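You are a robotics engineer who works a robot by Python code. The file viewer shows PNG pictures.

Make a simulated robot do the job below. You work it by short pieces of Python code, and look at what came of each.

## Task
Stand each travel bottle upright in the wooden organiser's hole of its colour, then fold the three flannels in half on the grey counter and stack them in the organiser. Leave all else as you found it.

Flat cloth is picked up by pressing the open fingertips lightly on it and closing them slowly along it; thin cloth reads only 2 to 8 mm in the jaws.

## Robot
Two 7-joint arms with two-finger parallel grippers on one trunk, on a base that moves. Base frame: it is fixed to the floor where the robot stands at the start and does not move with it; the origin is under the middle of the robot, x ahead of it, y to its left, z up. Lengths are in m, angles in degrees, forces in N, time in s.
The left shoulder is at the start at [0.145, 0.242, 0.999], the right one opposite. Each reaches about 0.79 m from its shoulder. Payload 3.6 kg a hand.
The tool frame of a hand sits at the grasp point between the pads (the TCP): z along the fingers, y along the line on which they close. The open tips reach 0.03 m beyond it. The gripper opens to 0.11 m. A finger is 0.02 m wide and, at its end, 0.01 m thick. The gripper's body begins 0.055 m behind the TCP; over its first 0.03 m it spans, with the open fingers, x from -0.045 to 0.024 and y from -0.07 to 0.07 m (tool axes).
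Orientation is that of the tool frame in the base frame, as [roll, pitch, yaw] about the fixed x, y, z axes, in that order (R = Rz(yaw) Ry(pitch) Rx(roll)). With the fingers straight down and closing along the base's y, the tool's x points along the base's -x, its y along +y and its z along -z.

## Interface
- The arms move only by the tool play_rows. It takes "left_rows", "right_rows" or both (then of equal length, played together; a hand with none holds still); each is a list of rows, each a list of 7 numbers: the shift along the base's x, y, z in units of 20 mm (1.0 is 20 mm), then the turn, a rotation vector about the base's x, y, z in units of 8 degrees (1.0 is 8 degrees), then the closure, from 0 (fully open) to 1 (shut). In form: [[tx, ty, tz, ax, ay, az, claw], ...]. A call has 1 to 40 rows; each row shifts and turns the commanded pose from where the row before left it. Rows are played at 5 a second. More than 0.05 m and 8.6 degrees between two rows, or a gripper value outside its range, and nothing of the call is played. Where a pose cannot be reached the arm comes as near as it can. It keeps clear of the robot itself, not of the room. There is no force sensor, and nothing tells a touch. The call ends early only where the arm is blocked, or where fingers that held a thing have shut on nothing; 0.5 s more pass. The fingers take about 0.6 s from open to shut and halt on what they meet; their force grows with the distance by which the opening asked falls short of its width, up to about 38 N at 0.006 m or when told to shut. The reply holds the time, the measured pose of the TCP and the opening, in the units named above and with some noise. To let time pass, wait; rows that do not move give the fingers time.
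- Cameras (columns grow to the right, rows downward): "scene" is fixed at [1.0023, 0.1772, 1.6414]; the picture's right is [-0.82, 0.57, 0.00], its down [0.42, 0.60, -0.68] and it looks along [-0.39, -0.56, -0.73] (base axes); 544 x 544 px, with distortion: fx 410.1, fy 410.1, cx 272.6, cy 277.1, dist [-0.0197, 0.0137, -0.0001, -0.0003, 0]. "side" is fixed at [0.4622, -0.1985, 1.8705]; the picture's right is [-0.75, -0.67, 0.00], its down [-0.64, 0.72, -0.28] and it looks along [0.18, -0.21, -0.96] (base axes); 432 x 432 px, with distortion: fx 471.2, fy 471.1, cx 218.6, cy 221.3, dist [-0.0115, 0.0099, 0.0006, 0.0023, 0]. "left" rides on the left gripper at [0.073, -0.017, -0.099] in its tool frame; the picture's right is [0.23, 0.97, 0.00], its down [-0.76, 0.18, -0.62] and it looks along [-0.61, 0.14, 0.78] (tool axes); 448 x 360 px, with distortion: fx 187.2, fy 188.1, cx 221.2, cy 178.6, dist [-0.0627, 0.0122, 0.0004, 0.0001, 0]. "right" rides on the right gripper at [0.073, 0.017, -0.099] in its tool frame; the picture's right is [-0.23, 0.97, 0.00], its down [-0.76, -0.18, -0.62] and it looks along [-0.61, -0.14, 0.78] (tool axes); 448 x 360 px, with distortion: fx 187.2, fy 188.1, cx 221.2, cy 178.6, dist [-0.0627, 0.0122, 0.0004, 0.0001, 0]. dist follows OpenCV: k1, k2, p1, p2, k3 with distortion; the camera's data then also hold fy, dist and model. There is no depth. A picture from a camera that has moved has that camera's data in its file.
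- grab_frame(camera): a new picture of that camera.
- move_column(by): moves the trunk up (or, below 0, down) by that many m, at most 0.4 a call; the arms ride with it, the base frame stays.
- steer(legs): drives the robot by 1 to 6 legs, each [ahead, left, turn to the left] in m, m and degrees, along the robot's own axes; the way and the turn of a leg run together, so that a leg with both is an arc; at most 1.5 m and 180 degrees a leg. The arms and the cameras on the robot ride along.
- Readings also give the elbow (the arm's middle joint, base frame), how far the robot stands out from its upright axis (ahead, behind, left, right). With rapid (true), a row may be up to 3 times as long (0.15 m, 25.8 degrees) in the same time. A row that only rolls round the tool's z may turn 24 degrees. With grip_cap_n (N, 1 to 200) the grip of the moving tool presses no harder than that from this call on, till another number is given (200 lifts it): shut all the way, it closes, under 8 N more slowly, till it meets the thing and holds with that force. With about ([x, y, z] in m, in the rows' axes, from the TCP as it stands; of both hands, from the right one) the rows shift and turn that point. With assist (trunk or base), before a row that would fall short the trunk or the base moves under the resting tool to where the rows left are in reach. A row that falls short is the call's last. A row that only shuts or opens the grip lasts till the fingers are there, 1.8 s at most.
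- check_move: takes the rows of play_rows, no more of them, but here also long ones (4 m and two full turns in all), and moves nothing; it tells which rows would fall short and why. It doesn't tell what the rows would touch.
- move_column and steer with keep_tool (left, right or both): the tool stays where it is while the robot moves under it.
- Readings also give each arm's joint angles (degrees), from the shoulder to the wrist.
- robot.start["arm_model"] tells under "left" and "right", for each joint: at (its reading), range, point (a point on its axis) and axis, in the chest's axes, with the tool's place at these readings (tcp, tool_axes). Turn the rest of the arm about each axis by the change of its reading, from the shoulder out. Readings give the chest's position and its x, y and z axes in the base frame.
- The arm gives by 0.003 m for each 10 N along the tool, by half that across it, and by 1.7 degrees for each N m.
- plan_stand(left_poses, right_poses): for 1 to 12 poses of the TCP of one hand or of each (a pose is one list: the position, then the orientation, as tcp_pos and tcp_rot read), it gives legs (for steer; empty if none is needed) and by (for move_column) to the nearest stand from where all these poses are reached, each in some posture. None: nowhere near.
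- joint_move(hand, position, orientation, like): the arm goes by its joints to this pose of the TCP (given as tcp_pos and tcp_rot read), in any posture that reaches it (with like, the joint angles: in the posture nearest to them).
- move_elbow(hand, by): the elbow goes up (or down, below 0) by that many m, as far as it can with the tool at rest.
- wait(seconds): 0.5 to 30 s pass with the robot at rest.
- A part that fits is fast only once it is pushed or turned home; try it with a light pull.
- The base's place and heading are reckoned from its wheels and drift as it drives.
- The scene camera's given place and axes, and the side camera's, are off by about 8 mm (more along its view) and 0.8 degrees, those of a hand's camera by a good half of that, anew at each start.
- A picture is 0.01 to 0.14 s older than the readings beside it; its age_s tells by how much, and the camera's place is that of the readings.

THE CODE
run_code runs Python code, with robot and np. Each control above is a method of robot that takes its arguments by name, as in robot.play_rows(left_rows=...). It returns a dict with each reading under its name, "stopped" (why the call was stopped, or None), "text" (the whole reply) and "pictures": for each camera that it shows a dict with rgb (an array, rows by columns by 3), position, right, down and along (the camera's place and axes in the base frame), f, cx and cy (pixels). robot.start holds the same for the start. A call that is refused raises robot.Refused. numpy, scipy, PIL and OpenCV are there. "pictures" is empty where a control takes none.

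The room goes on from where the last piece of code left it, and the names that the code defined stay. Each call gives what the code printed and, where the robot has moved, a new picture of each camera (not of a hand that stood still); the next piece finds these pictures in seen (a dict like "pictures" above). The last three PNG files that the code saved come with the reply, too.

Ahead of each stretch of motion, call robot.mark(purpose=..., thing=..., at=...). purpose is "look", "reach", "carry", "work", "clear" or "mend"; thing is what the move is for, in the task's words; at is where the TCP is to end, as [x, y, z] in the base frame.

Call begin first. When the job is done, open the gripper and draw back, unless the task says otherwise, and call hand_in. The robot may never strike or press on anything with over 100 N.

Request:
begin()

```text
The code runs in /workdir/runs/start0.
time_s: 0.0
left_tcp_pos: [0.3494, -0.0107, 1.0119]
left_tcp_rot: [179.7, 0.2, 179.9]
left_opening: 0.11
left_joint angles: [152.8, 11.7, -87.3, 112.4, 164.3, -102.6, 131.6]
left_elbow: [0.375, 0.276, 1.21]
right_tcp_pos: [0.2544, -0.5802, 1.0762]
right_tcp_rot: [179.9, -0.4, 179.5]
right_opening: 0.11
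right_joint angles: [145.8, 12.5, 60.8, 96.1, 5.6, 129.6, 11.6]
right_elbow: [0.3819, -0.334, 1.1831]
trunk travel left (down, up): [-0.12, 0.643]
robot x, y, heading: [0.001, 0.0015, 0.0]
stands out: [0.46, 0.28, 0.33, 0.65]
chest position: [0.1274, -0.0003, 1.0063]
chest axes: [[0.9357, 0.0001, -0.3527], [0.0, 1.0, 0.0002], [0.3527, -0.0002, 0.9357]]
at 0 s; pictures: scene, right, left, side
```

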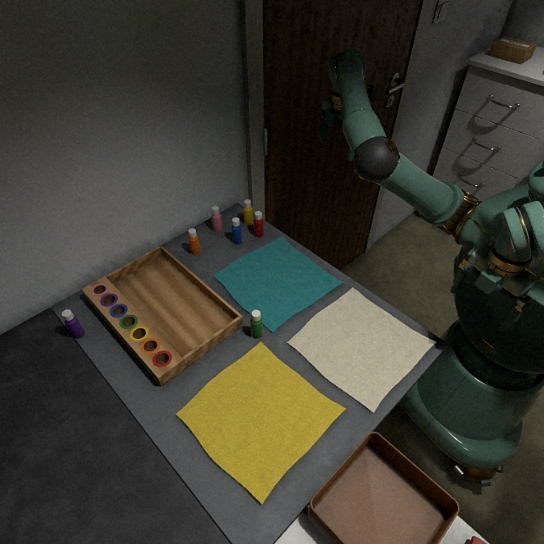

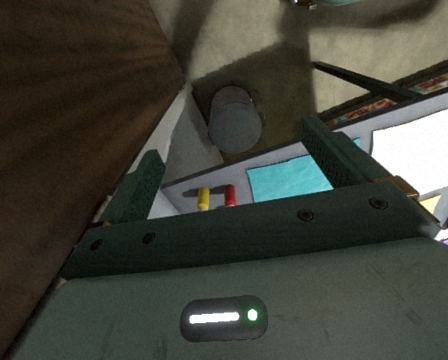

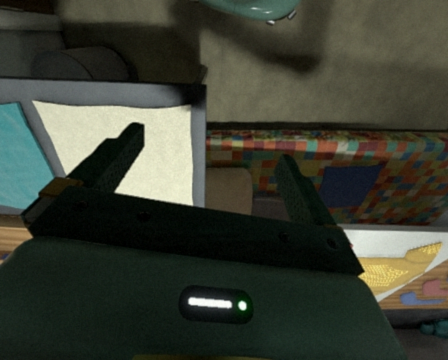

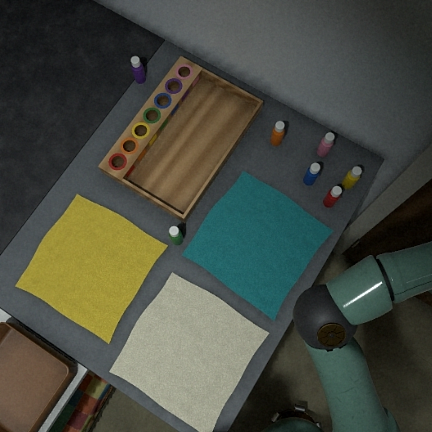

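```python
import cv2, os
from PIL import Image
print(robot.start.keys())
P=robot.start['pictures']
for k,v in P.items():
    print(k,{a:(b if a!='rgb' else b.shape) for a,b in v.items()})
print(robot.start['arm_model'])
def up(img,name,box=None,s=2,gain=1.0):
    im=img
    if box is not None:
        x0,y0,x1,y1=box
        im=im[y0:y1,x0:x1]
    im=np.clip(im.astype(float)*gain,0,255).astype(np.uint8)
    im=cv2.resize(im,None,fx=s,fy=s,interpolation=cv2.INTER_CUBIC)
    Image.fromarray(im).save(name)
up(P['scene']['rgb'],'scene.png',(40,180,480,544),3,1.4)
up(P['side']['rgb'],'side.png',None,3,1.4)
print(os.getcwd())
```

```text
dict_keys(['stopped', 'text', 'time_s', 'left_tcp_pos', 'left_tcp_rot', 'left_opening', 'left_joint angles', 'left_elbow', 'right_tcp_pos', 'right_tcp_rot', 'right_opening', 'right_joint angles', 'right_elbow', 'trunk travel left (down, up)', 'robot x, y, heading', 'stands out', 'chest position', 'chest axes', 'pictures', 'arm_model'])
scene {'position': array([1.0023, 0.1772, 1.6414]), 'right': array([-0.8198,  0.5726,  0.    ]), 'down': array([ 0.4175,  0.5977, -0.6845]), 'along': array([-0.392 , -0.5612, -0.729 ]), 'f': 410.1, 'cx': 272.6, 'cy': 277.1, 'fy': 410.1, 'dist': array([-0.0197,  0.0137, -0.0001, -0.0003,  0.    ]), 'model': 'radial', 'age_s': 0.075, 'rgb': (544, 544, 3)}
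right {'position': array([ 0.1812, -0.5628,  1.1745]), 'right': array([ 0.2345,  0.9721, -0.0022]), 'down': array([ 0.7644, -0.1831,  0.6182]), 'along': array([ 0.6006, -0.1466, -0.786 ]), 'f': 187.2, 'cx': 221.2, 'cy': 178.6, 'fy': 188.1, 'dist': array([-0.0627,  0.0122,  0.0004,  0.0001,  0.    ]), 'model': 'radial', 'age_s': 0.023, 'rgb': (360, 448, 3)}
left {'position': array([ 0.2767, -0.0278,  1.1103]), 'right': array([-0.227 ,  0.9739,  0.0027]), 'down': array([0.7594, 0.1753, 0.6266]), 'along': array([ 0.6098,  0.1443, -0.7793]), 'f': 187.2, 'cx': 221.2, 'cy': 178.6, 'fy': 188.1, 'dist': array([-0.0627,  0.0122,  0.0004,  0.0001,  0.    ]), 'model': 'radial', 'age_s': 0.022, 'rgb': (360, 448, 3)}
side {'position': array([ 0.4622, -0.1985,  1.8705]), 'right': array([-0.7467, -0.6651,  0.    ]), 'down': array([-0.6389,  0.7173, -0.2781]), 'along': array([ 0.185 , -0.2077, -0.9605]), 'f': 471.2, 'cx': 218.6, 'cy': 221.3, 'fy': 471.1, 'dist': array([-0.0115,  0.0099,  0.0006,  0.0023,  0.    ]), 'model': 'radial', 'age_s': 0.094, 'rgb': (432, 432, 3)}
{'left': {'at': [152.83, 11.68, -87.33, 112.4, 164.31, -102.56, 131.56], 'range': [[-66.0, 170.0], [-23.0, 147.0], [-147.0, 147.0], [2.0, 144.0], [-164.0, 164.0], [-164.0, 164.0], [-172.0, 172.0]], 'point': [[0.0193, 0.1739, 0.0001], [0.0193, 0.2419, 0.0001], [0.0611, 0.2609, 0.0816], [0.1601, 0.2766, 0.2778], [0.1613, 0.1807, 0.2901], [0.1372, -0.0115, 0.2615], [0.1568, -0.0112, 0.2101]], 'axis': [[-0.0001, -1.0, 0.0002], [-0.89, 0.0001, 0.456], [-0.4466, -0.2026, -0.8715], [0.8933, -0.0457, -0.4472], [0.1233, 0.9816, 0.146], [-0.7842, 0.5725, 0.2392], [-0.3568, -0.0053, 0.9342]], 'slides': [False, False, False, False, False, False, False], 'tcp': [0.205, -0.0105, 0.084], 'tool_axes': [[-0.9342, 0.001, -0.3568], [-0.0009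, 1.0, 0.0053], [0.3568, 0.0053, -0.9342]]}, 'right': {'at': [145.79, 12.47, 60.77, 96.06, 5.63, 129.57, 11.6], 'range': [[-66.0, 170.0], [-23.0, 147.0], [-147.0, 147.0], [2.0, 144.0], [-164.0, 164.0], [-164.0, 164.0], [-172.0, 172.0]], 'point': [[0.0193, -0.1735, 0.0001], [0.0193, -0.2415, 0.0001], [0.0706, -0.2617, 0.0758], [0.1755, -0.3337, 0.2557], [0.1378, -0.4186, 0.2824], [0.0271, -0.5801, 0.2888], [0.0462, -0.58, 0.2372]], 'axis': [[-0.0001, -1.0, 0.0002], [0.8274, -0.0001, -0.5616], [0.5484, -0.2159, 0.8079], [0.6628, -0.4769, -0.5773], [-0.5649, -0.8245, 0.0325], [0.3304, -0.8492, -0.412], [0.3472, 0.001, -0.9378]], 'slides': [False, False, False, False, False, False, False], 'tcp': [0.0931, -0.5799, 0.1106], 'tool_axes': [[-0.9378, 0.0086, -0.3472], [0.0077, 1.0, 0.004], [0.3472, 0.001, -0.9378]]}}
/workdir/runs/start0
at 0 s; pictures: scene.png, side.png
```

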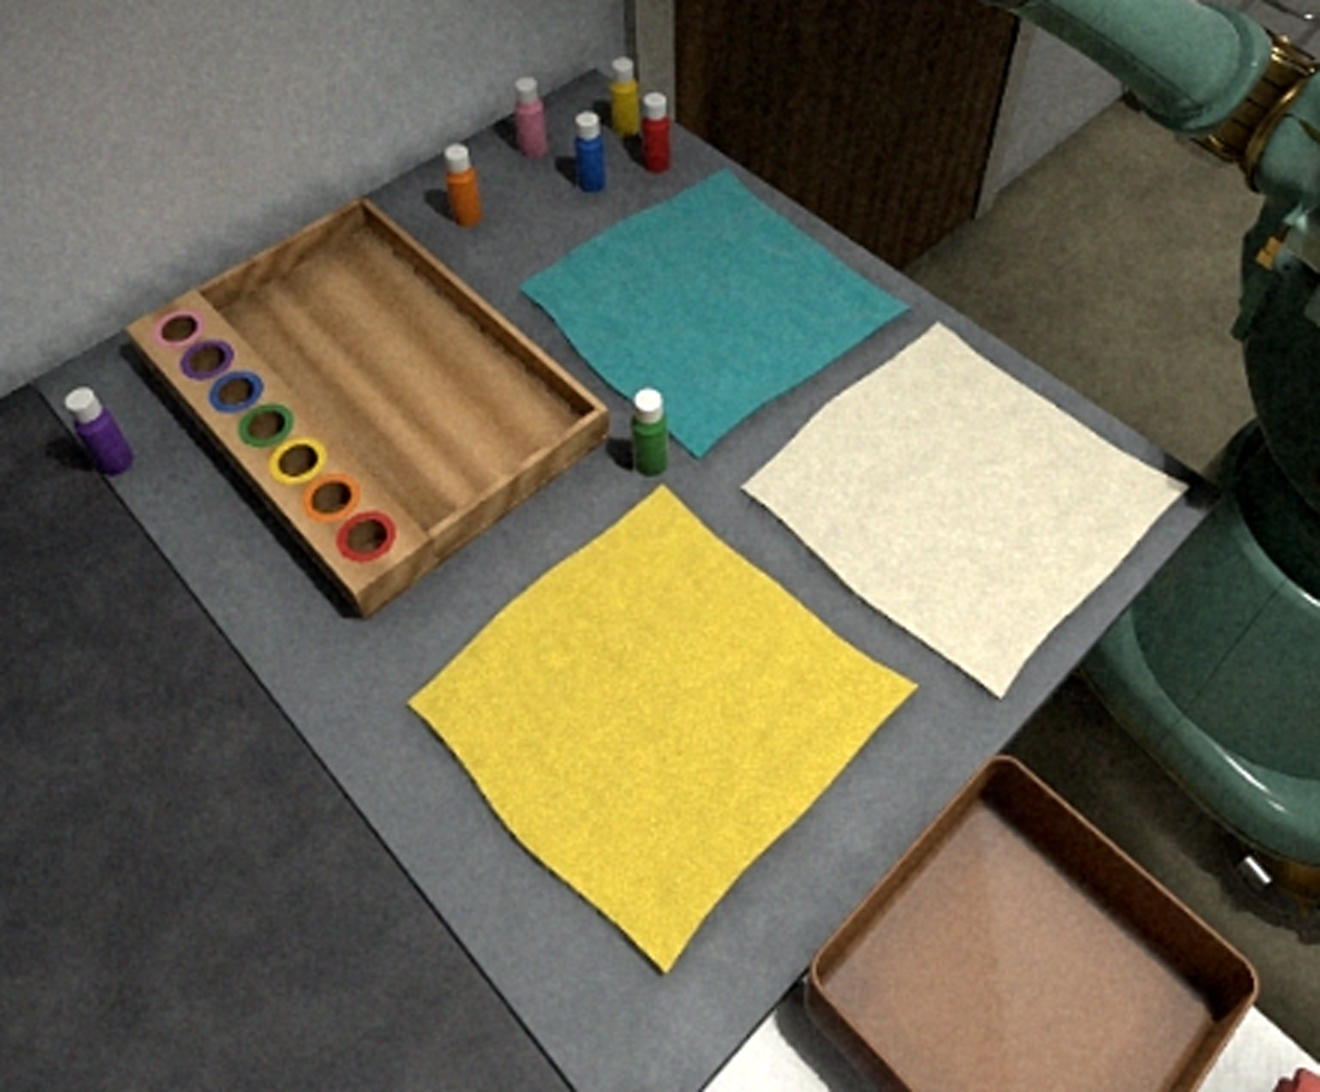

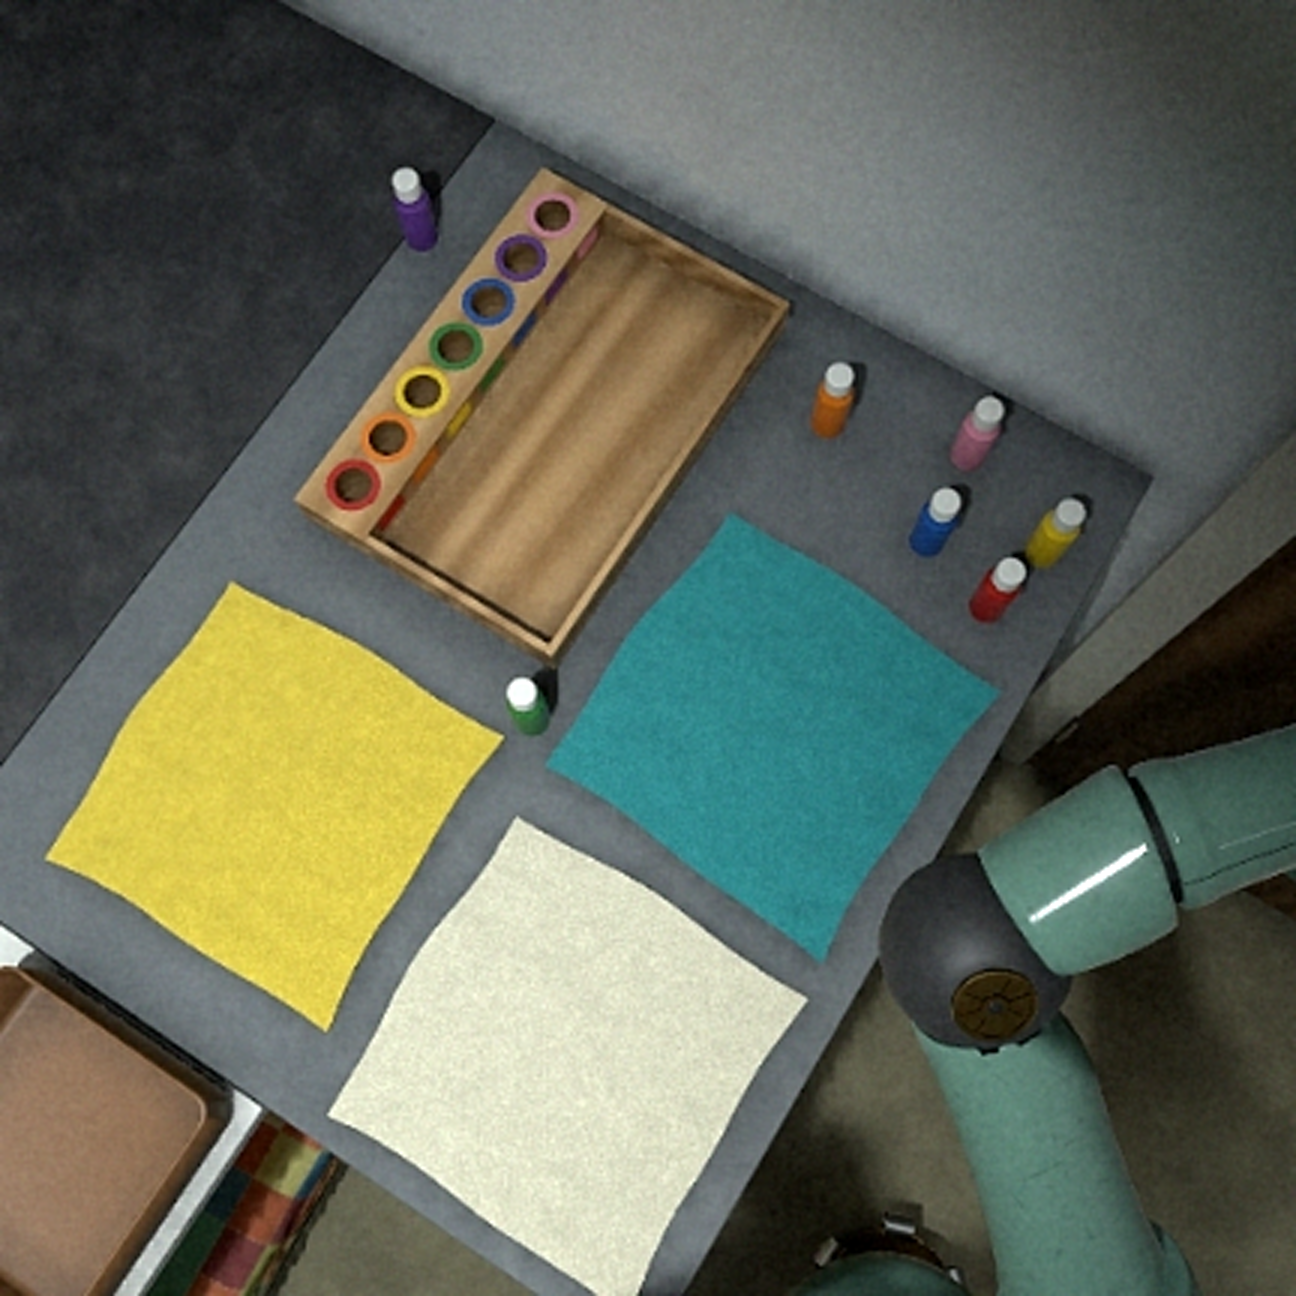

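```python
from scipy.spatial.transform import Rotation as Rot
from scipy.optimize import least_squares
def grab(cam,n=1):
    ims=[]
    for i in range(n):
        r=robot.grab_frame(camera=cam)
        p=r['pictures'][cam]
        ims.append(p['rgb'].astype(float))
    p=dict(p); p['rgb']=np.mean(ims,0)
    return p
def camR(c): 
    R=np.array([c['right'],c['down'],c['along']],float)
    U,_,V=np.linalg.svd(R); return U@V
def Kof(c): return np.array([[c['f'],0,c['cx']],[0,c['fy'],c['cy']],[0,0,1.]])
def ray(c,uv):
    p=cv2.undistortPoints(np.array([[uv]],float),Kof(c),np.array(c['dist'],float))[0,0]
    d=camR(c).T@np.array([p[0],p[1],1.]); return np.array(c['position'],float),d/np.linalg.norm(d)
def proj(c,X):
    X=np.atleast_2d(np.array(X,float)); q=(X-c['position'])@camR(c).T
    o,_=cv2.projectPoints(q,np.zeros(3),np.zeros(3),Kof(c),np.array(c['dist'],float))
    o=o[:,0]; return o if len(o)>1 else o[0]
def onz(c,uv,z):
    o,d=ray(c,uv); return o+d*(z-o[2])/d[2]
def tri(obs):
    A=np.zeros((3,3));b=np.zeros(3);rs=[]
    for c,uv in obs:
        o,d=ray(c,uv);M=np.eye(3)-np.outer(d,d);A+=M;b+=M@o;rs.append((o,M))
    X=np.linalg.solve(A,b); return X,[np.linalg.norm(M@(X-o)) for o,M in rs]
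S0=grab('scene',8); D0=grab('side',8); L0=grab('left',6); R0=grab('right',6)
def sc(u,v): return ((u+.5)/3-.5+40,(v+.5)/3-.5+180)
def sd(u,v): return ((u+.5)/3-.5,(v+.5)/3-.5)
pts={'teal_a':((521,289),(731,514)),'teal_b':((725,169),(999,691)),'teal_c':((910,307),(823,963)),'teal_d':((699,458),(547,767)),
'wh_a':((741,487),(518,817)),'wh_b':((938,322),(808,998)),'wh_d':((1002,697),(328,1113)),
'ye_a':((408,704),(232,582)),'ye_b':((663,485),(504,737)),'ye_c':((918,686),(328,1031)),'ye_d':((666,973),(46,858)),
'h_pink':((179,328),(553,215)),'h_purple':((207,359),(521,258)),'h_blue':((236,391),(489,301)),'h_green':((266,425),(456,346)),'h_yellow':((298,461),(422,391)),'h_orange':((331,498),(388,438)),'h_red':((366,536),(353,485)),
'c_purple':((81,400),(405,180)),'c_green':((649,400),(522,691)),'c_orange':((457,152),(840,375)),'c_pink':((526,85),(990,408)),'c_blue':((587,120),(946,501)),'c_yellow':((623,65),(1072,513)),'c_red':((655,100),(1011,572)),
'o1':((126,329),(544,168)),'o2':((364,199),(791,303)),'o3':((607,410),(553,657)),'o4':((358,595),(296,499)),'ctr_fr':((597,69),(1153,477)),'ctr_bk':((34,380),(496,120))}
T={}
for k,(a,b) in pts.items():
    X,e=tri([(S0,sc(*a)),(D0,sd(*b))]);T[k]=X;print(k,X.round(4),np.round(e,4))
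up(S0['rgb'],'scene.png',(50,190,290,400),5,1.5)
up(D0['rgb'],'side.png',(90,40,400,260),4,1.5)
up(np.hstack([L0['rgb'],R0['rgb']]),'hands.png',None,2,1.3)
```

```text
teal_a [ 0.6978 -0.5513  0.8276] [0.0059 0.0059]
teal_b [ 0.4507 -0.5762  0.8305] [0.0059 0.0059]
teal_c [ 0.4207 -0.332   0.8251] [0.0054 0.0054]
teal_d [ 0.6697 -0.3062  0.8222] [0.0046 0.0046]
wh_a [ 0.6594 -0.2633  0.824 ] [0.005 0.005]
wh_b [ 0.4124 -0.3051  0.8245] [0.0063 0.0063]
wh_d [ 0.6149 -0.0182  0.8244] [0.0062 0.0062]
ye_a [ 0.9557 -0.2502  0.8229] [0.0042 0.0042]
ye_b [ 0.7091 -0.3008  0.8238] [0.0052 0.0052]
ye_c [ 0.6557 -0.0582  0.8214] [0.0055 0.0055]
ye_d [ 0.9027 -0.0067  0.8211] [0.0042 0.0042]
h_pink [ 0.9708 -0.6423  0.865 ] [0.0037 0.0037]
h_purple [ 0.9632 -0.596   0.8642] [0.0039 0.0039]
h_blue [ 0.9558 -0.5506  0.8634] [0.0041 0.0041]
h_green [ 0.9484 -0.5046  0.8621] [0.0038 0.0038]
h_yellow [ 0.9412 -0.4583  0.8611] [0.0042 0.0042]
h_orange [ 0.9337 -0.4123  0.86  ] [0.0038 0.0038]
h_red [ 0.9259 -0.366   0.8604] [0.0036 0.0036]
c_purple [ 1.0588 -0.5696  0.9064] [0.0038 0.0038]
c_green [ 0.7035 -0.3255  0.9032] [0.0053 0.0053]
c_orange [ 0.6916 -0.6629  0.9098] [0.0053 0.0053]
c_pink [ 0.5904 -0.7157  0.9094] [0.0061 0.0061]
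c_blue [ 0.5689 -0.6364  0.9079] [0.0055 0.0055]
c_yellow [ 0.4944 -0.6902  0.9076] [0.0056 0.0056]
c_red [ 0.4998 -0.6242  0.9082] [0.0053 0.0053]
o1 [ 1.0084 -0.6715  0.8613] [0.0041 0.0041]
o2 [ 0.7737 -0.7103  0.8595] [0.0058 0.0058]
o3 [ 0.7169 -0.3675  0.8556] [0.0043 0.0043]
o4 [ 0.9515 -0.3281  0.8564] [0.0049 0.0049]
ctr_fr [ 0.4666 -0.7973  0.8272] [0.0078 0.0078]
ctr_bk [ 1.0917 -0.6958  0.8265] [0.004 0.004]
at 0 s; pictures: scene.png, side.png, hands.png
```

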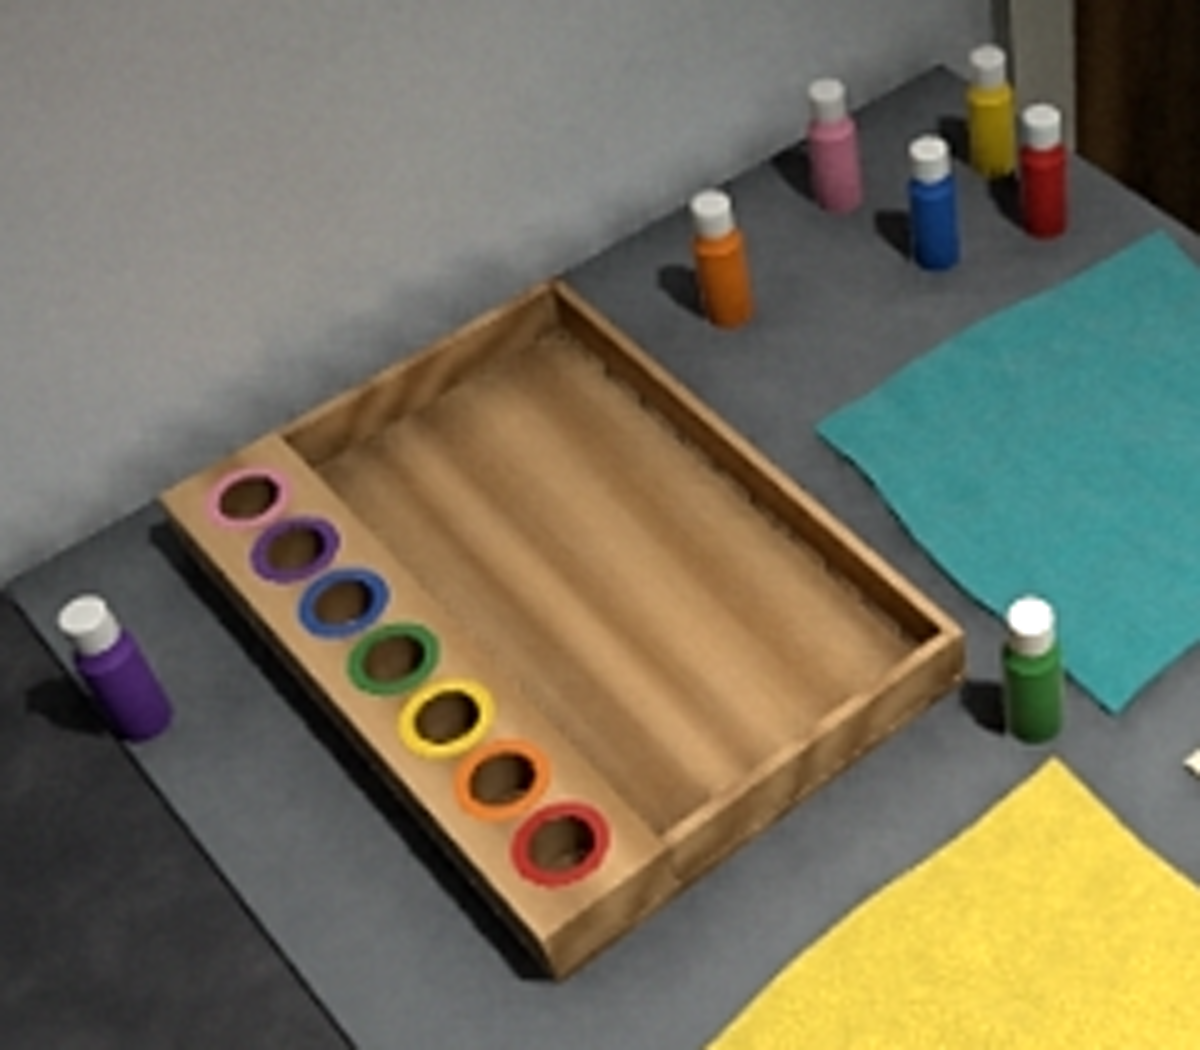

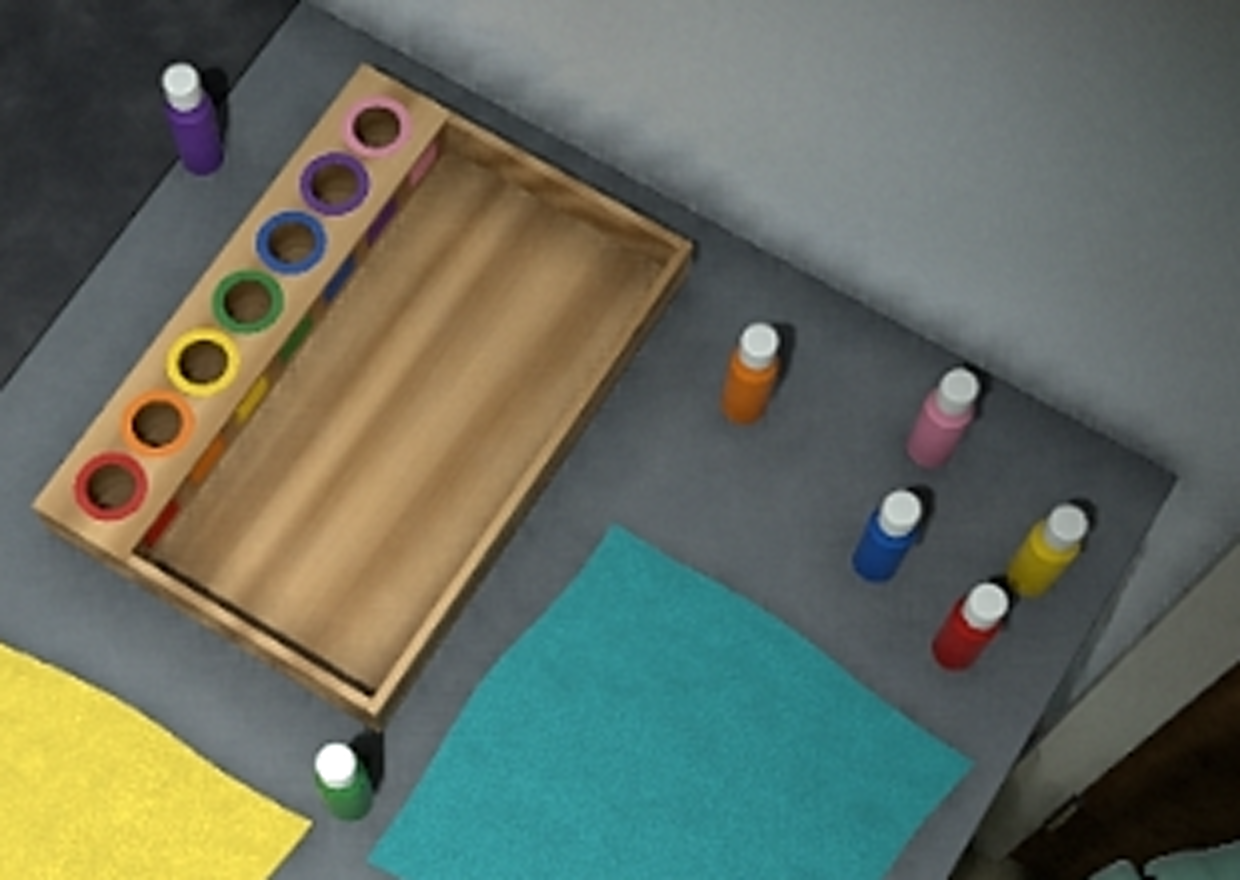

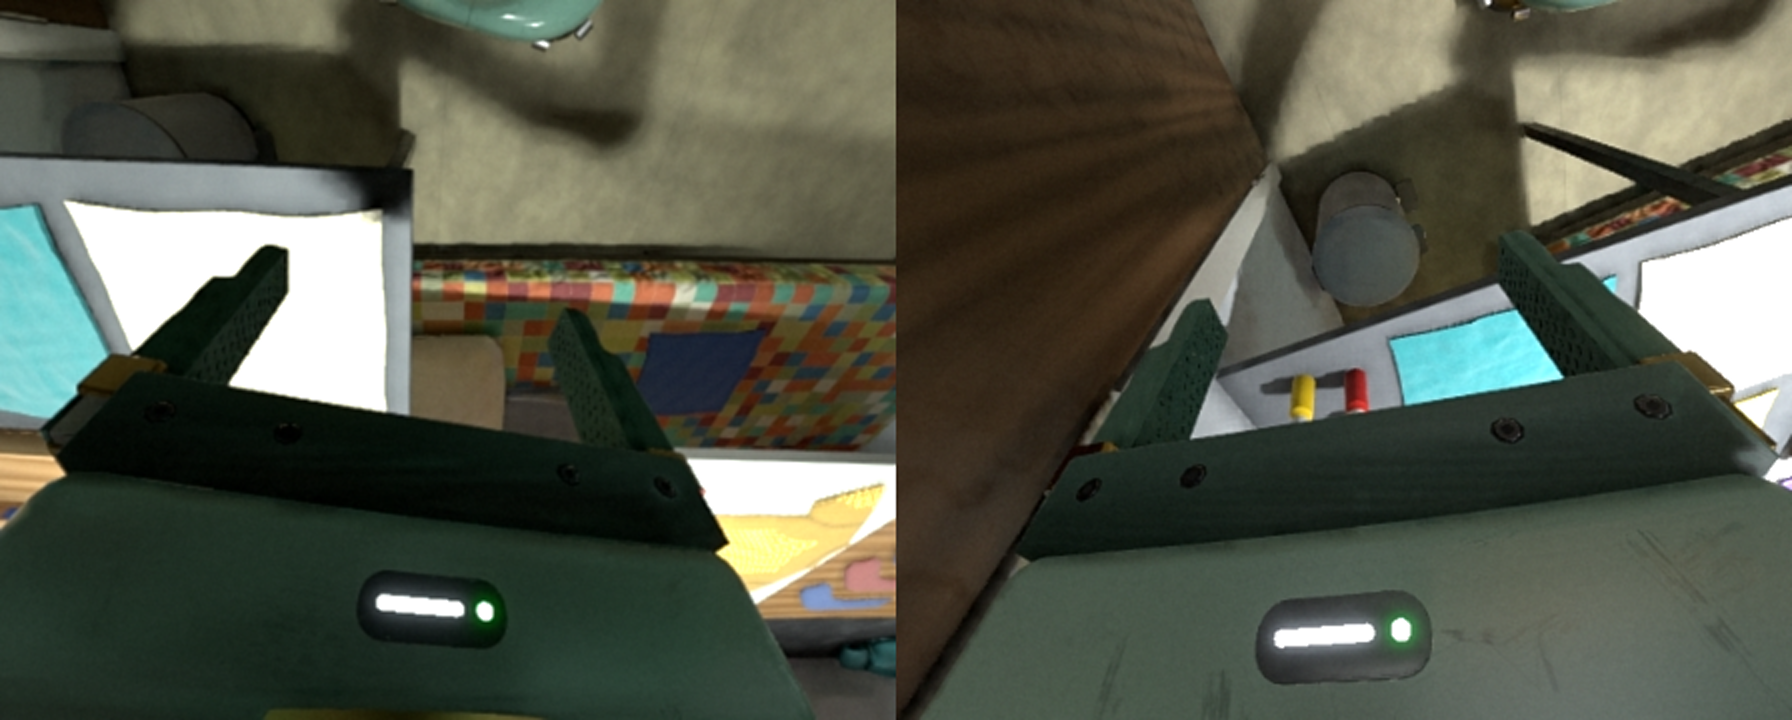

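```python
up(S0['rgb'],'scene.png',(270,0,544,544),3,2.2)
th=np.radians(9.2); U=np.array([np.cos(th),np.sin(th),0]); V=np.array([-np.sin(th),np.cos(th),0]); Z=np.array([0,0,1.])
def uv(X): return np.array([X@U,X@V,X[2]])
for k in T: print(k,uv(T[k]).round(3))
def ori(yaw,tilt=0):
    # yaw: direction of tool x (camera side) ; tilt>0: fingers lean away from the camera side
    R=Rot.from_euler('xyz',[180,0,yaw],degrees=True)
    return R*Rot.from_euler('y',-tilt,degrees=True)
def eul(R): return [float(a) for a in R.as_euler('xyz',degrees=True)]
print(ori(180,30).as_matrix().round(2))
for name,ps in {'holes_down99':[(T['h_pink'],99,0),(T['h_red'],99,0)],'purple_down':[(T['c_purple'],99,0)],'holes_t45':[(T['h_pink'],180,45),(T['h_red'],180,45)],'purple45':[(T['c_purple'],170,45)],'purple70':[(T['c_purple'],170,70)]}.items():
    poses=[[float(p[0]),float(p[1]),0.89]+eul(ori(y,t)) for p,y,t in ps]
    r=robot.plan_stand(right_poses=poses); print(name,r['text'])
```

```text
teal_a [ 0.601 -0.656  0.828]
teal_b [ 0.353 -0.641  0.831]
teal_c [ 0.362 -0.395  0.825]
teal_d [ 0.612 -0.409  0.822]
wh_a [ 0.609 -0.365  0.824]
wh_b [ 0.358 -0.367  0.825]
wh_d [ 0.604 -0.116  0.824]
ye_a [ 0.903 -0.4    0.823]
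ye_b [ 0.652 -0.41   0.824]
ye_c [ 0.638 -0.162  0.821]
ye_d [ 0.89  -0.151  0.821]
h_pink [ 0.856 -0.789  0.865]
h_purple [ 0.856 -0.742  0.864]
h_blue [ 0.855 -0.696  0.863]
h_green [ 0.856 -0.65   0.862]
h_yellow [ 0.856 -0.603  0.861]
h_orange [ 0.856 -0.556  0.86 ]
h_red [ 0.855 -0.509  0.86 ]
c_purple [ 0.954 -0.732  0.906]
c_green [ 0.642 -0.434  0.903]
c_orange [ 0.577 -0.765  0.91 ]
c_pink [ 0.468 -0.801  0.909]
c_blue [ 0.46  -0.719  0.908]
c_yellow [ 0.378 -0.76   0.908]
c_red [ 0.394 -0.696  0.908]
o1 [ 0.888 -0.824  0.861]
o2 [ 0.65  -0.825  0.859]
o3 [ 0.649 -0.477  0.856]
o4 [ 0.887 -0.476  0.856]
ctr_fr [ 0.333 -0.862  0.827]
ctr_bk [ 0.966 -0.861  0.827]
[[-0.87  0.    0.5 ]
 [ 0.    1.    0.  ]
 [-0.5   0.   -0.87]]
holes_down99 legs: [[0.225, -0.375, 0.0], [0.0, 0.0, 60.0]]
by: 0.1
purple_down legs: None
by: None
holes_t45 legs: [[0.225, -0.375, 0.0], [0.0, 0.0, 15.0]]
by: 0.1
purple45 legs: [[0.225, -0.375, 0.0], [0.0, 0.0, 30.0]]
by: 0.1
purple70 legs: [[0.225, -0.375, 0.0], [0.0, 0.0, 30.0]]
by: 0.1
at 0 s; pictures: scene, side, scene.png
```

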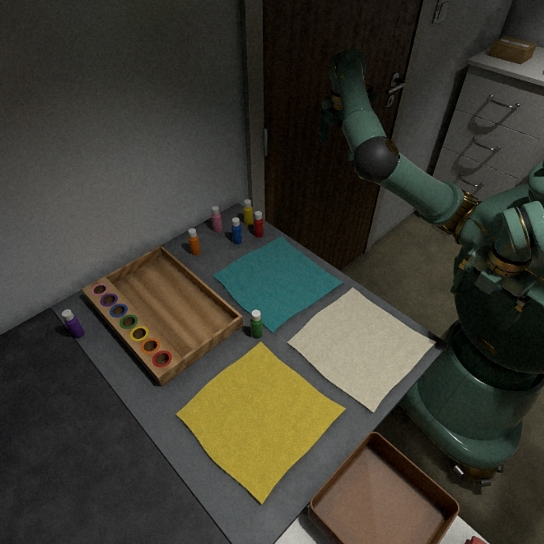

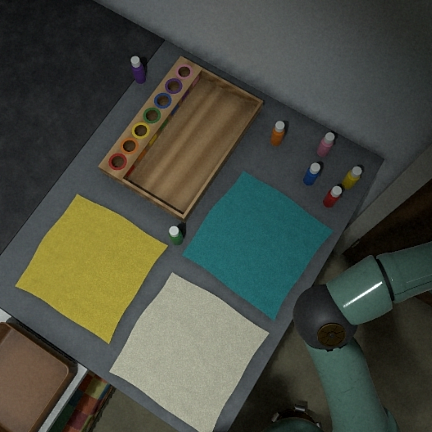

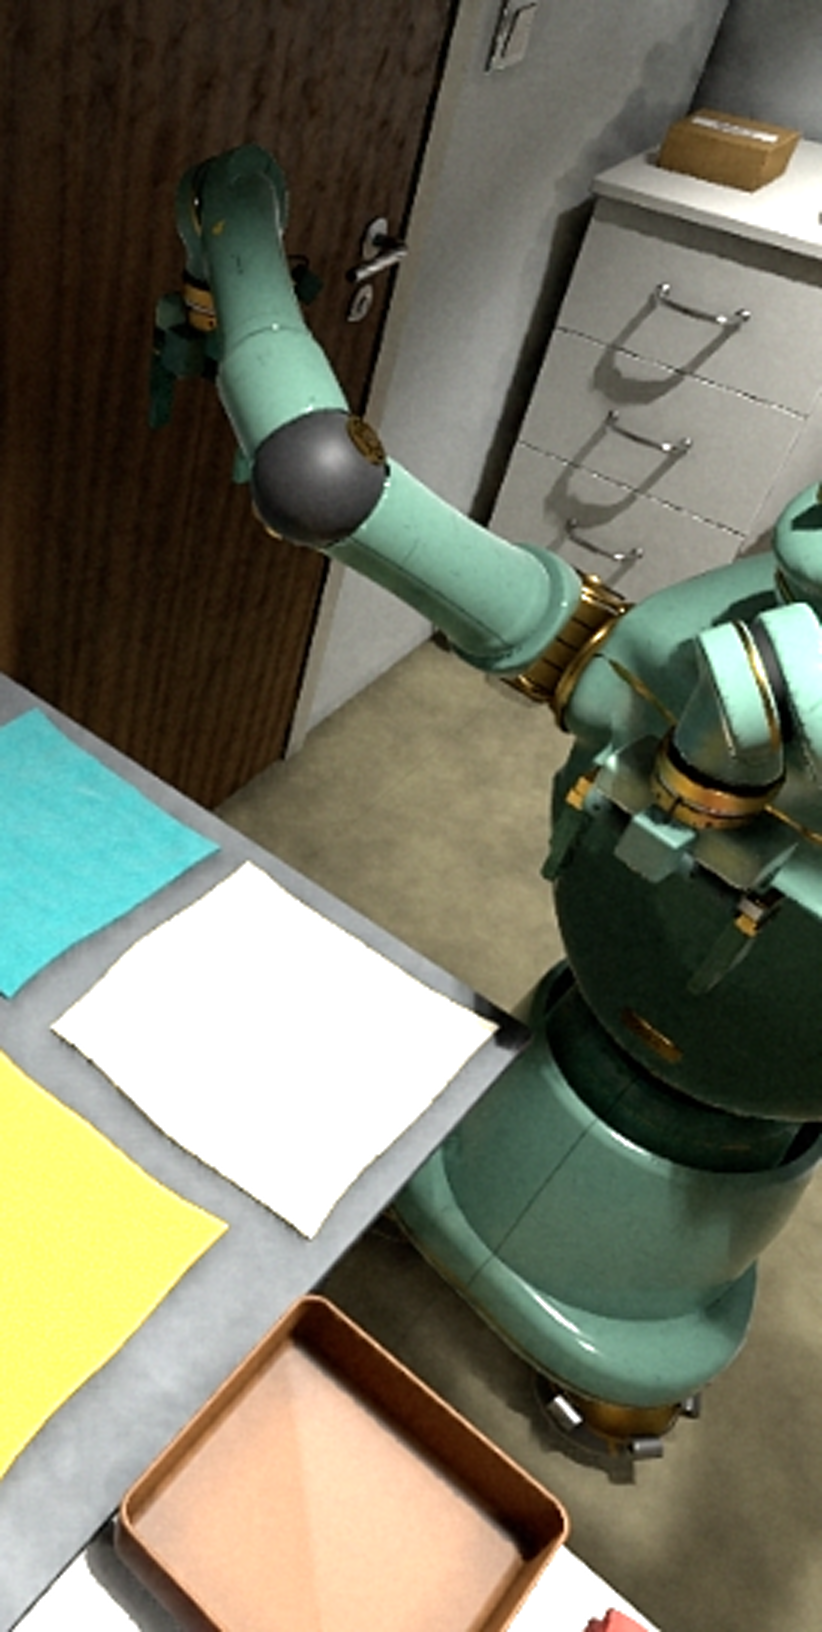

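```python
def hr(u,v): return ((u-896+.5)/2-.5,(v+.5)/2-.5)
def hl(u,v): return ((u+.5)/2-.5,(v+.5)/2-.5)
print('bin base',[uv(onz(R0,hr(*p),0)).round(3) for p in [(1356,172),(1318,200),(1397,200),(1412,190)]])
for z in (0.25,0.3,0.35,0.4):
    print(z,'bin top',[uv(onz(R0,hr(*p),z)).round(3) for p in [(1365,207),(1313,255),(1420,255),(1367,305)]], 'L',[uv(onz(L0,hl(*p),z)).round(3) for p in [(115,100),(63,130),(185,158)]])
print('leg foot',uv(onz(R0,hr(1527,128),0)).round(3),uv(onz(L0,hl(408,132),0)).round(3))
print('door frame foot',uv(onz(R0,hr(1270,163),0)).round(3))
print('bed edge',uv(onz(L0,hl(500,248),0)).round(3))
print('base front',[uv(onz(L0,hl(*p),0.1)).round(3) for p in [(440,18),(520,38),(570,35)]],onz(L0,hl(545,47),0.03),onz(L0,hl(587,30),0.03))
print('counter corner',uv(onz(L0,hl(412,170),0.825)).round(3), uv(onz(S0,sc(1222,490),0.825)).round(3))
print('door handle',uv(onz(S0,(270+350/3,278/3),1.0)),uv(onz(S0,(270+288/3,760/3),0)))
for p,y,t in [((1.2,0.5,0.95),180,0),((1.059,-0.57,0.89),180,0),((1.059,-0.57,0.89),180,20),((0.9,-0.5,0.89),180,0),((0.5,-1.3,0.89),180,0),((0.0,1.5,0.95),180,0)]:
    r=robot.plan_stand(right_poses=[list(p)+eul(ori(y,t))]); print(p,y,t,r['text'].replace('\n',' '))
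```

```text
bin base [array([ 0.328, -0.634,  0.   ]), array([ 0.358, -0.769,  0.   ]), array([ 0.45 , -0.548,  0.   ]), array([ 0.439, -0.497,  0.   ])]
0.25 bin top [array([ 0.359, -0.632,  0.25 ]), array([ 0.421, -0.799,  0.25 ]), array([ 0.528, -0.542,  0.25 ]), array([ 0.615, -0.721,  0.25 ])] L [array([ 0.351, -0.715,  0.25 ]), array([ 0.408, -0.85 ,  0.25 ]), array([ 0.453, -0.607,  0.25 ])]
0.3 bin top [array([ 0.345, -0.629,  0.3  ]), array([ 0.403, -0.787,  0.3  ]), array([ 0.504, -0.544,  0.3  ]), array([ 0.586, -0.714,  0.3  ])] L [array([ 0.346, -0.677,  0.3  ]), array([ 0.4  , -0.805,  0.3  ]), array([ 0.442, -0.576,  0.3  ])]
0.35 bin top [array([ 0.33 , -0.627,  0.35 ]), array([ 0.385, -0.776,  0.35 ]), array([ 0.48 , -0.547,  0.35 ]), array([ 0.558, -0.706,  0.35 ])] L [array([ 0.341, -0.64 ,  0.35 ]), array([ 0.392, -0.76 ,  0.35 ]), array([ 0.432, -0.545,  0.35 ])]
0.4 bin top [array([ 0.315, -0.624,  0.4  ]), array([ 0.367, -0.764,  0.4  ]), array([ 0.457, -0.549,  0.4  ]), array([ 0.53 , -0.699,  0.4  ])] L [array([ 0.337, -0.602,  0.4  ]), array([ 0.384, -0.715,  0.4  ]), array([ 0.421, -0.514,  0.4  ])]
leg foot [ 0.399 -0.154  0.   ] [ 0.415 -0.15   0.   ]
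door frame foot [ 0.209 -0.853  0.   ]
bed edge [0.714 0.139 0.   ]
base front [array([ 0.187, -0.081,  0.1  ]), array([0.207, 0.09 , 0.1  ]), array([0.193, 0.195, 0.1  ])] [0.1855462  0.19359091 0.03      ] [0.13307358 0.27406077 0.03      ]
counter corner [ 0.33  -0.089  0.825] [ 0.336 -0.092  0.825]
door handle [-0.3674255  -0.79974081  1.        ] [-0.57712261 -0.84935648  0.        ]
(1.2, 0.5, 0.95) 180 0 legs: None by: None
(1.059, -0.57, 0.89) 180 0 legs: None by: None
(1.059, -0.57, 0.89) 180 20 legs: [[0.225, -0.375, 0.0], [0.0, 0.0, 60.0]] by: 0.1
(0.9, -0.5, 0.89) 180 0 legs: [[0.225, -0.375, 0.0], [0.0, 0.0, 30.0]] by: 0.1
(0.5, -1.3, 0.89) 180 0 legs: None by: None
(0.0, 1.5, 0.95) 180 0 legs: [[-0.375, 1.2, 0.0], [0.0, 0.0, 30.0]] by: 0.0
at 0 s; pictures: scene, side
```

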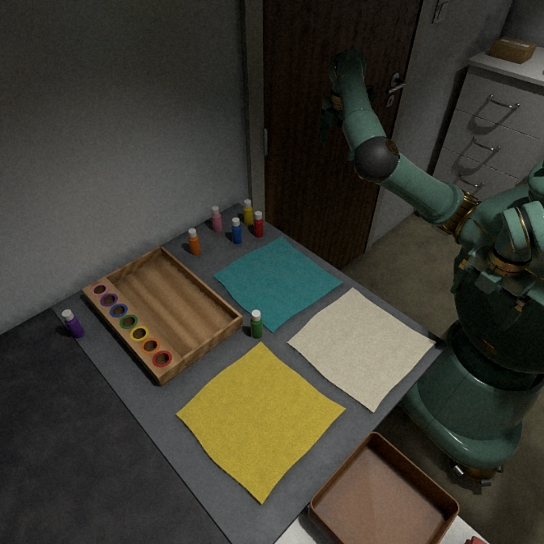

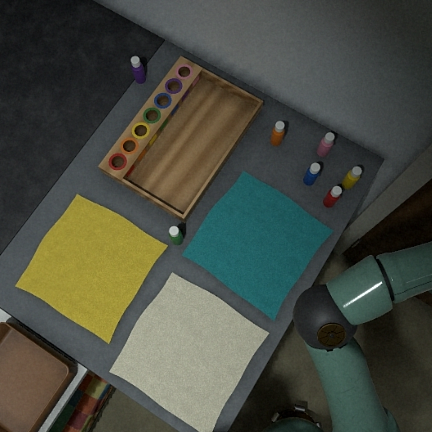

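```python
def rect(c,z,ur,vr,res=0.002,gain=1.5,grid=0.1):
    # top view: up = +u, left = +v
    us=np.arange(ur[1],ur[0],-res); vs=np.arange(vr[1],vr[0],-res)
    UU,VV=np.meshgrid(us,vs,indexing='ij')
    X=UU[...,None]*U+VV[...,None]*V+z*Z
    q=(X.reshape(-1,3)-c['position'])@camR(c).T
    x=q[:,0]/q[:,2];y=q[:,1]/q[:,2];r2=x*x+y*y;k1,k2,p1,p2,k3=c['dist']
    f=1+k1*r2+k2*r2*r2
    xd=x*f+2*p1*x*y+p2*(r2+2*x*x); yd=y*f+p1*(r2+2*y*y)+2*p2*x*y
    mx=(xd*c['f']+c['cx']);my=(yd*c['fy']+c['cy']); mx[(q[:,2]<0)|(r2>4)]=-10
    im=cv2.remap(c['rgb'].astype(np.float32),mx.reshape(UU.shape).astype(np.float32),my.reshape(UU.shape).astype(np.float32),cv2.INTER_CUBIC)
    im=np.clip(im*gain,0,255).astype(np.uint8).copy()
    if grid:
        for g in np.arange(np.ceil(ur[0]/grid)*grid,ur[1],grid):
            r=int(round((ur[1]-g)/res)); 
            if r<im.shape[0]:
                im[r,::4]=(255,0,255); cv2.putText(im,'%.2f'%g,(2,r-2),0,0.4,(255,255,0),1)
        for g in np.arange(np.ceil(vr[0]/grid)*grid,vr[1],grid):
            r=int(round((vr[1]-g)/res)); 
            if r<im.shape[1]:
                im[::4,r]=(255,0,255); cv2.putText(im,'%.2f'%g,(r+2,12),0,0.4,(255,255,0),1)
    return im
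def save(im,n): Image.fromarray(im).save(n)
save(np.vstack([rect(R0,0.0,(-0.1,0.75),(-0.95,0.4),gain=2),rect(L0,0.0,(-0.1,0.75),(-0.95,0.4),gain=2)]),'a.png')
save(np.vstack([rect(R0,0.3,(-0.1,0.75),(-0.95,0.4),gain=2),rect(L0,0.3,(-0.1,0.75),(-0.95,0.4),gain=2)]),'b.png')
save(np.vstack([rect(S0,0.12,(-0.4,0.4),(-0.5,0.5),gain=2),rect(D0,0.12,(-0.4,0.4),(-0.5,0.5),gain=2),rect(L0,0.12,(-0.4,0.4),(-0.5,0.5),gain=2)]),'c.png')
```

```text
at 0 s; pictures: a.png, b.png, c.png
```

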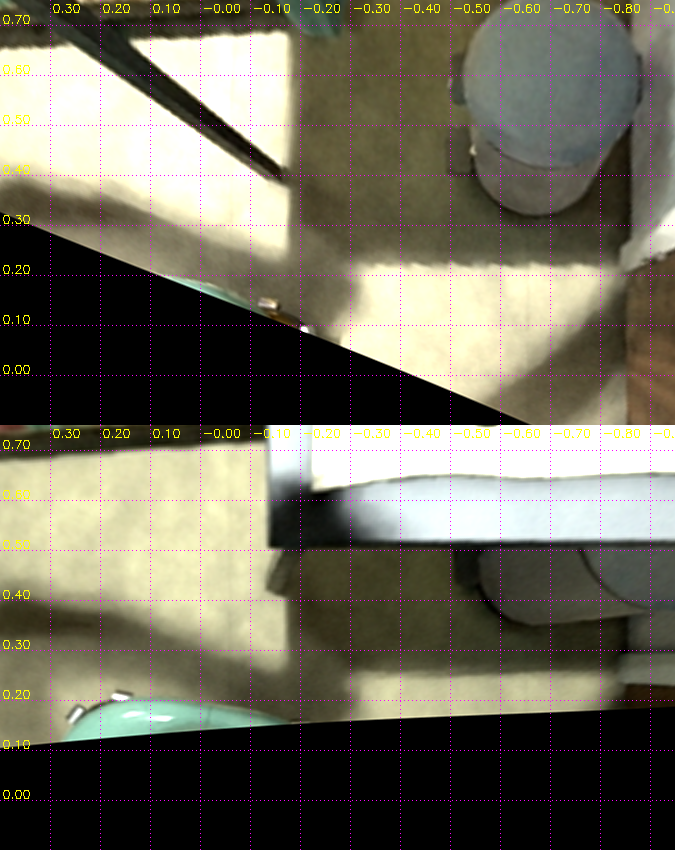

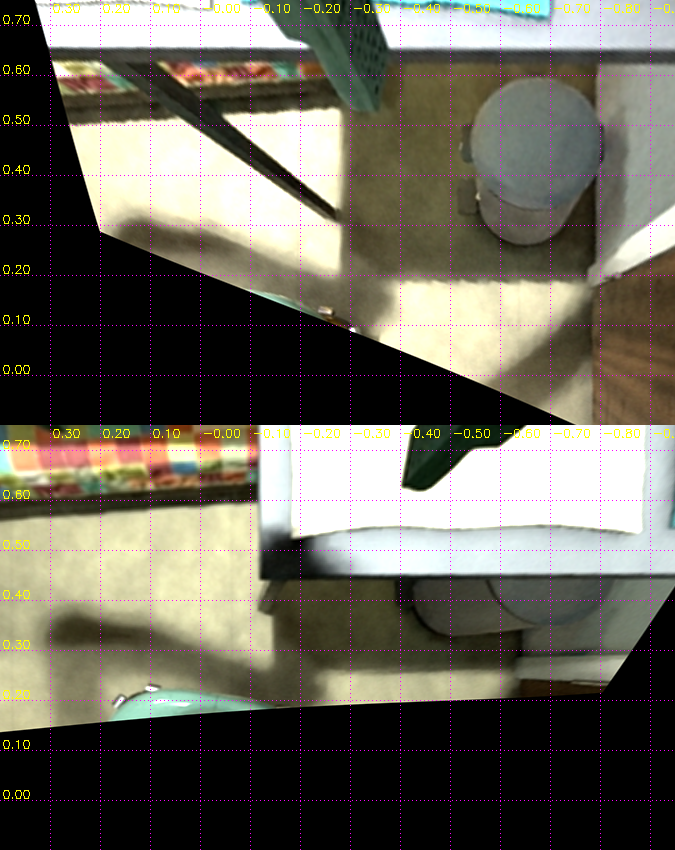

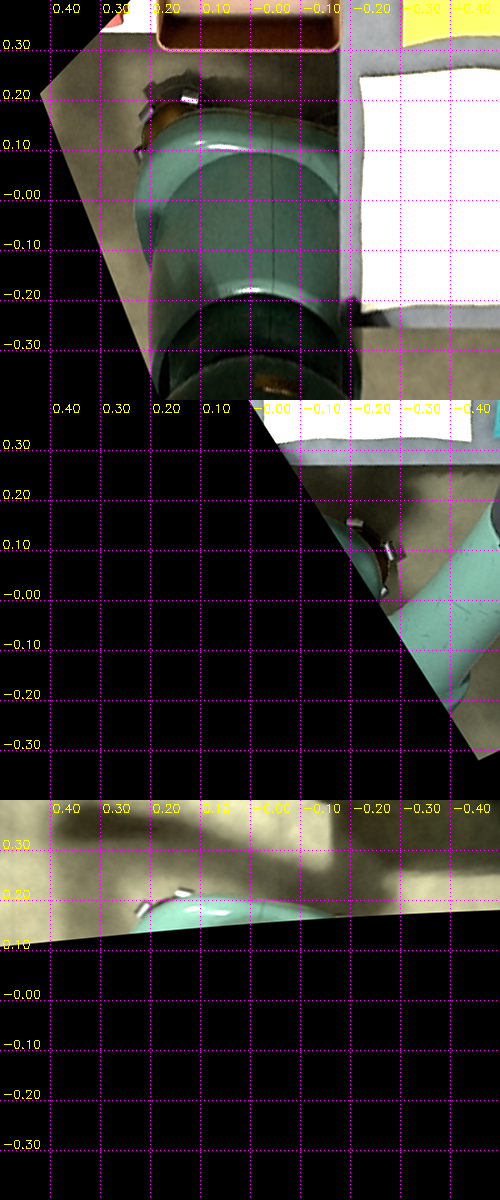

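```python
AM=robot.start['arm_model']
class Arm:
    def __init__(s,h):
        m=AM[h]; s.at=np.array(m['at']); s.rng=np.array(m['range']); s.pt=np.array(m['point']); a=np.array(m['axis']); s.ax=a/np.linalg.norm(a,axis=1)[:,None]
        s.tcp=np.array(m['tcp']); R=np.array(m['tool_axes']).T; Uu,_,Vv=np.linalg.svd(R); s.R=Uu@Vv
    def fk(s,q,jac=False):
        R=np.eye(3);t=np.zeros(3);P=[];A=[]
        for i in range(7):
            P.append(R@s.pt[i]+t);A.append(R@s.ax[i])
            Ri=cv2.Rodrigues(s.ax[i]*np.radians(q[i]-s.at[i]))[0]
            t=t+R@(s.pt[i]-Ri@s.pt[i]);R=R@Ri
        p=R@s.tcp+t;Rt=R@s.R;P=np.array(P);A=np.array(A)
        if jac: return p,Rt,P,np.vstack([np.cross(A,p-P).T,A.T])
        return p,Rt,P
    def ik(s,p,Rt,q0,it=60,marg=3):
        q=np.array(q0,float)
        for k in range(it):
            pp,RR,P,J=s.fk(q,True)
            e=np.r_[p-pp,0.2*cv2.Rodrigues(Rt@RR.T)[0].ravel()]
            if np.linalg.norm(e)<2e-4: break
            J=J.copy();J[3:]*=0.2
            for _ in range(3):
                dq=np.degrees(J.T@np.linalg.solve(J@J.T+4e-4*np.eye(6),e))
                bad=((q<=s.rng[:,0]+marg)&(dq<0))|((q>=s.rng[:,1]-marg)&(dq>0))
                if not bad.any(): break
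                J[:,bad]=0
            m=np.abs(dq).max()
            if m>15: dq*=15/m
            q=np.clip(q+dq,s.rng[:,0]+marg,s.rng[:,1]-marg)
        return q,np.linalg.norm(e),P
ARM={h:Arm(h) for h in ('left','right')}
st=robot.start
Rc=np.array(st['chest axes']).T; pc=np.array(st['chest position'])
for h in ARM:
    p,R,P=ARM[h].fk(st[h+'_joint angles']); print(h,(Rc@p+pc).round(3),(P@Rc.T+pc).round(3), (R.T@(P-p).T).T.round(3)[4:])
a=ARM['right']
for e in (2,20,40,96,144):
    q=a.at.copy();q[3]=e;p,R,P=a.fk(q);print(e,np.linalg.norm(P[5]-P[1]).round(3))
def rows_to(p0,R0_,p1,R1,n,claw):
    d=(np.array(p1)-p0)/n/0.02; w=(R1*R0_.inv()).as_rotvec(degrees=True)/n/8
    return [list(map(float,np.r_[d,w,claw]))]*n
p0=np.array(st['right_tcp_pos']);R0_=Rot.from_euler('xyz',st['right_tcp_rot'],degrees=True)
r=robot.check_move(right_rows=rows_to(p0,R0_,[0.42,-0.35,1.0],ori(110,15),12,0)); print(r)
```

```text
left [ 0.349 -0.011  1.013] [[ 0.145  0.174  1.   ]
 [ 0.145  0.242  1.   ]
 [ 0.213  0.261  1.061]
 [ 0.375  0.276  1.21 ]
 [ 0.381  0.18   1.221]
 [ 0.348 -0.012  1.203]
 [ 0.348 -0.011  1.148]] [[-0.033  0.192 -0.207]
 [ 0.     0.    -0.19 ]
 [ 0.     0.    -0.135]]
right [ 0.253 -0.58   1.077] [[ 0.145 -0.174  1.   ]
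 [ 0.145 -0.242  1.   ]
 [ 0.22  -0.262  1.052]
 [ 0.382 -0.334  1.184]
 [ 0.356 -0.419  1.222]
 [ 0.254 -0.581  1.267]
 [ 0.254 -0.58   1.212]] [[-0.1    0.162 -0.145]
 [ 0.    -0.    -0.19 ]
 [ 0.     0.    -0.135]]
2 0.601
20 0.601
40 0.584
96 0.445
144 0.242
{'stopped': None, 'text': 'right hand would fall short: row 11, 12 (row 11: joint 2, 6 at its end (1 is at the shoulder); short by 0.022 m and 5.0 degrees; another posture of the arm reaches the last pose; with assist the robot looks for a place from which the rows are in reach)', 'right hand would fall short': 'row 11, 12 (row 11: joint 2, 6 at its end (1 is at the shoulder); short by 0.022 m and 5.0 degrees; another posture of the arm reaches the last pose; with assist the robot looks for a place from which the rows are in reach)', 'pictures': {}}
at 0 s; pictures: scene, side
```

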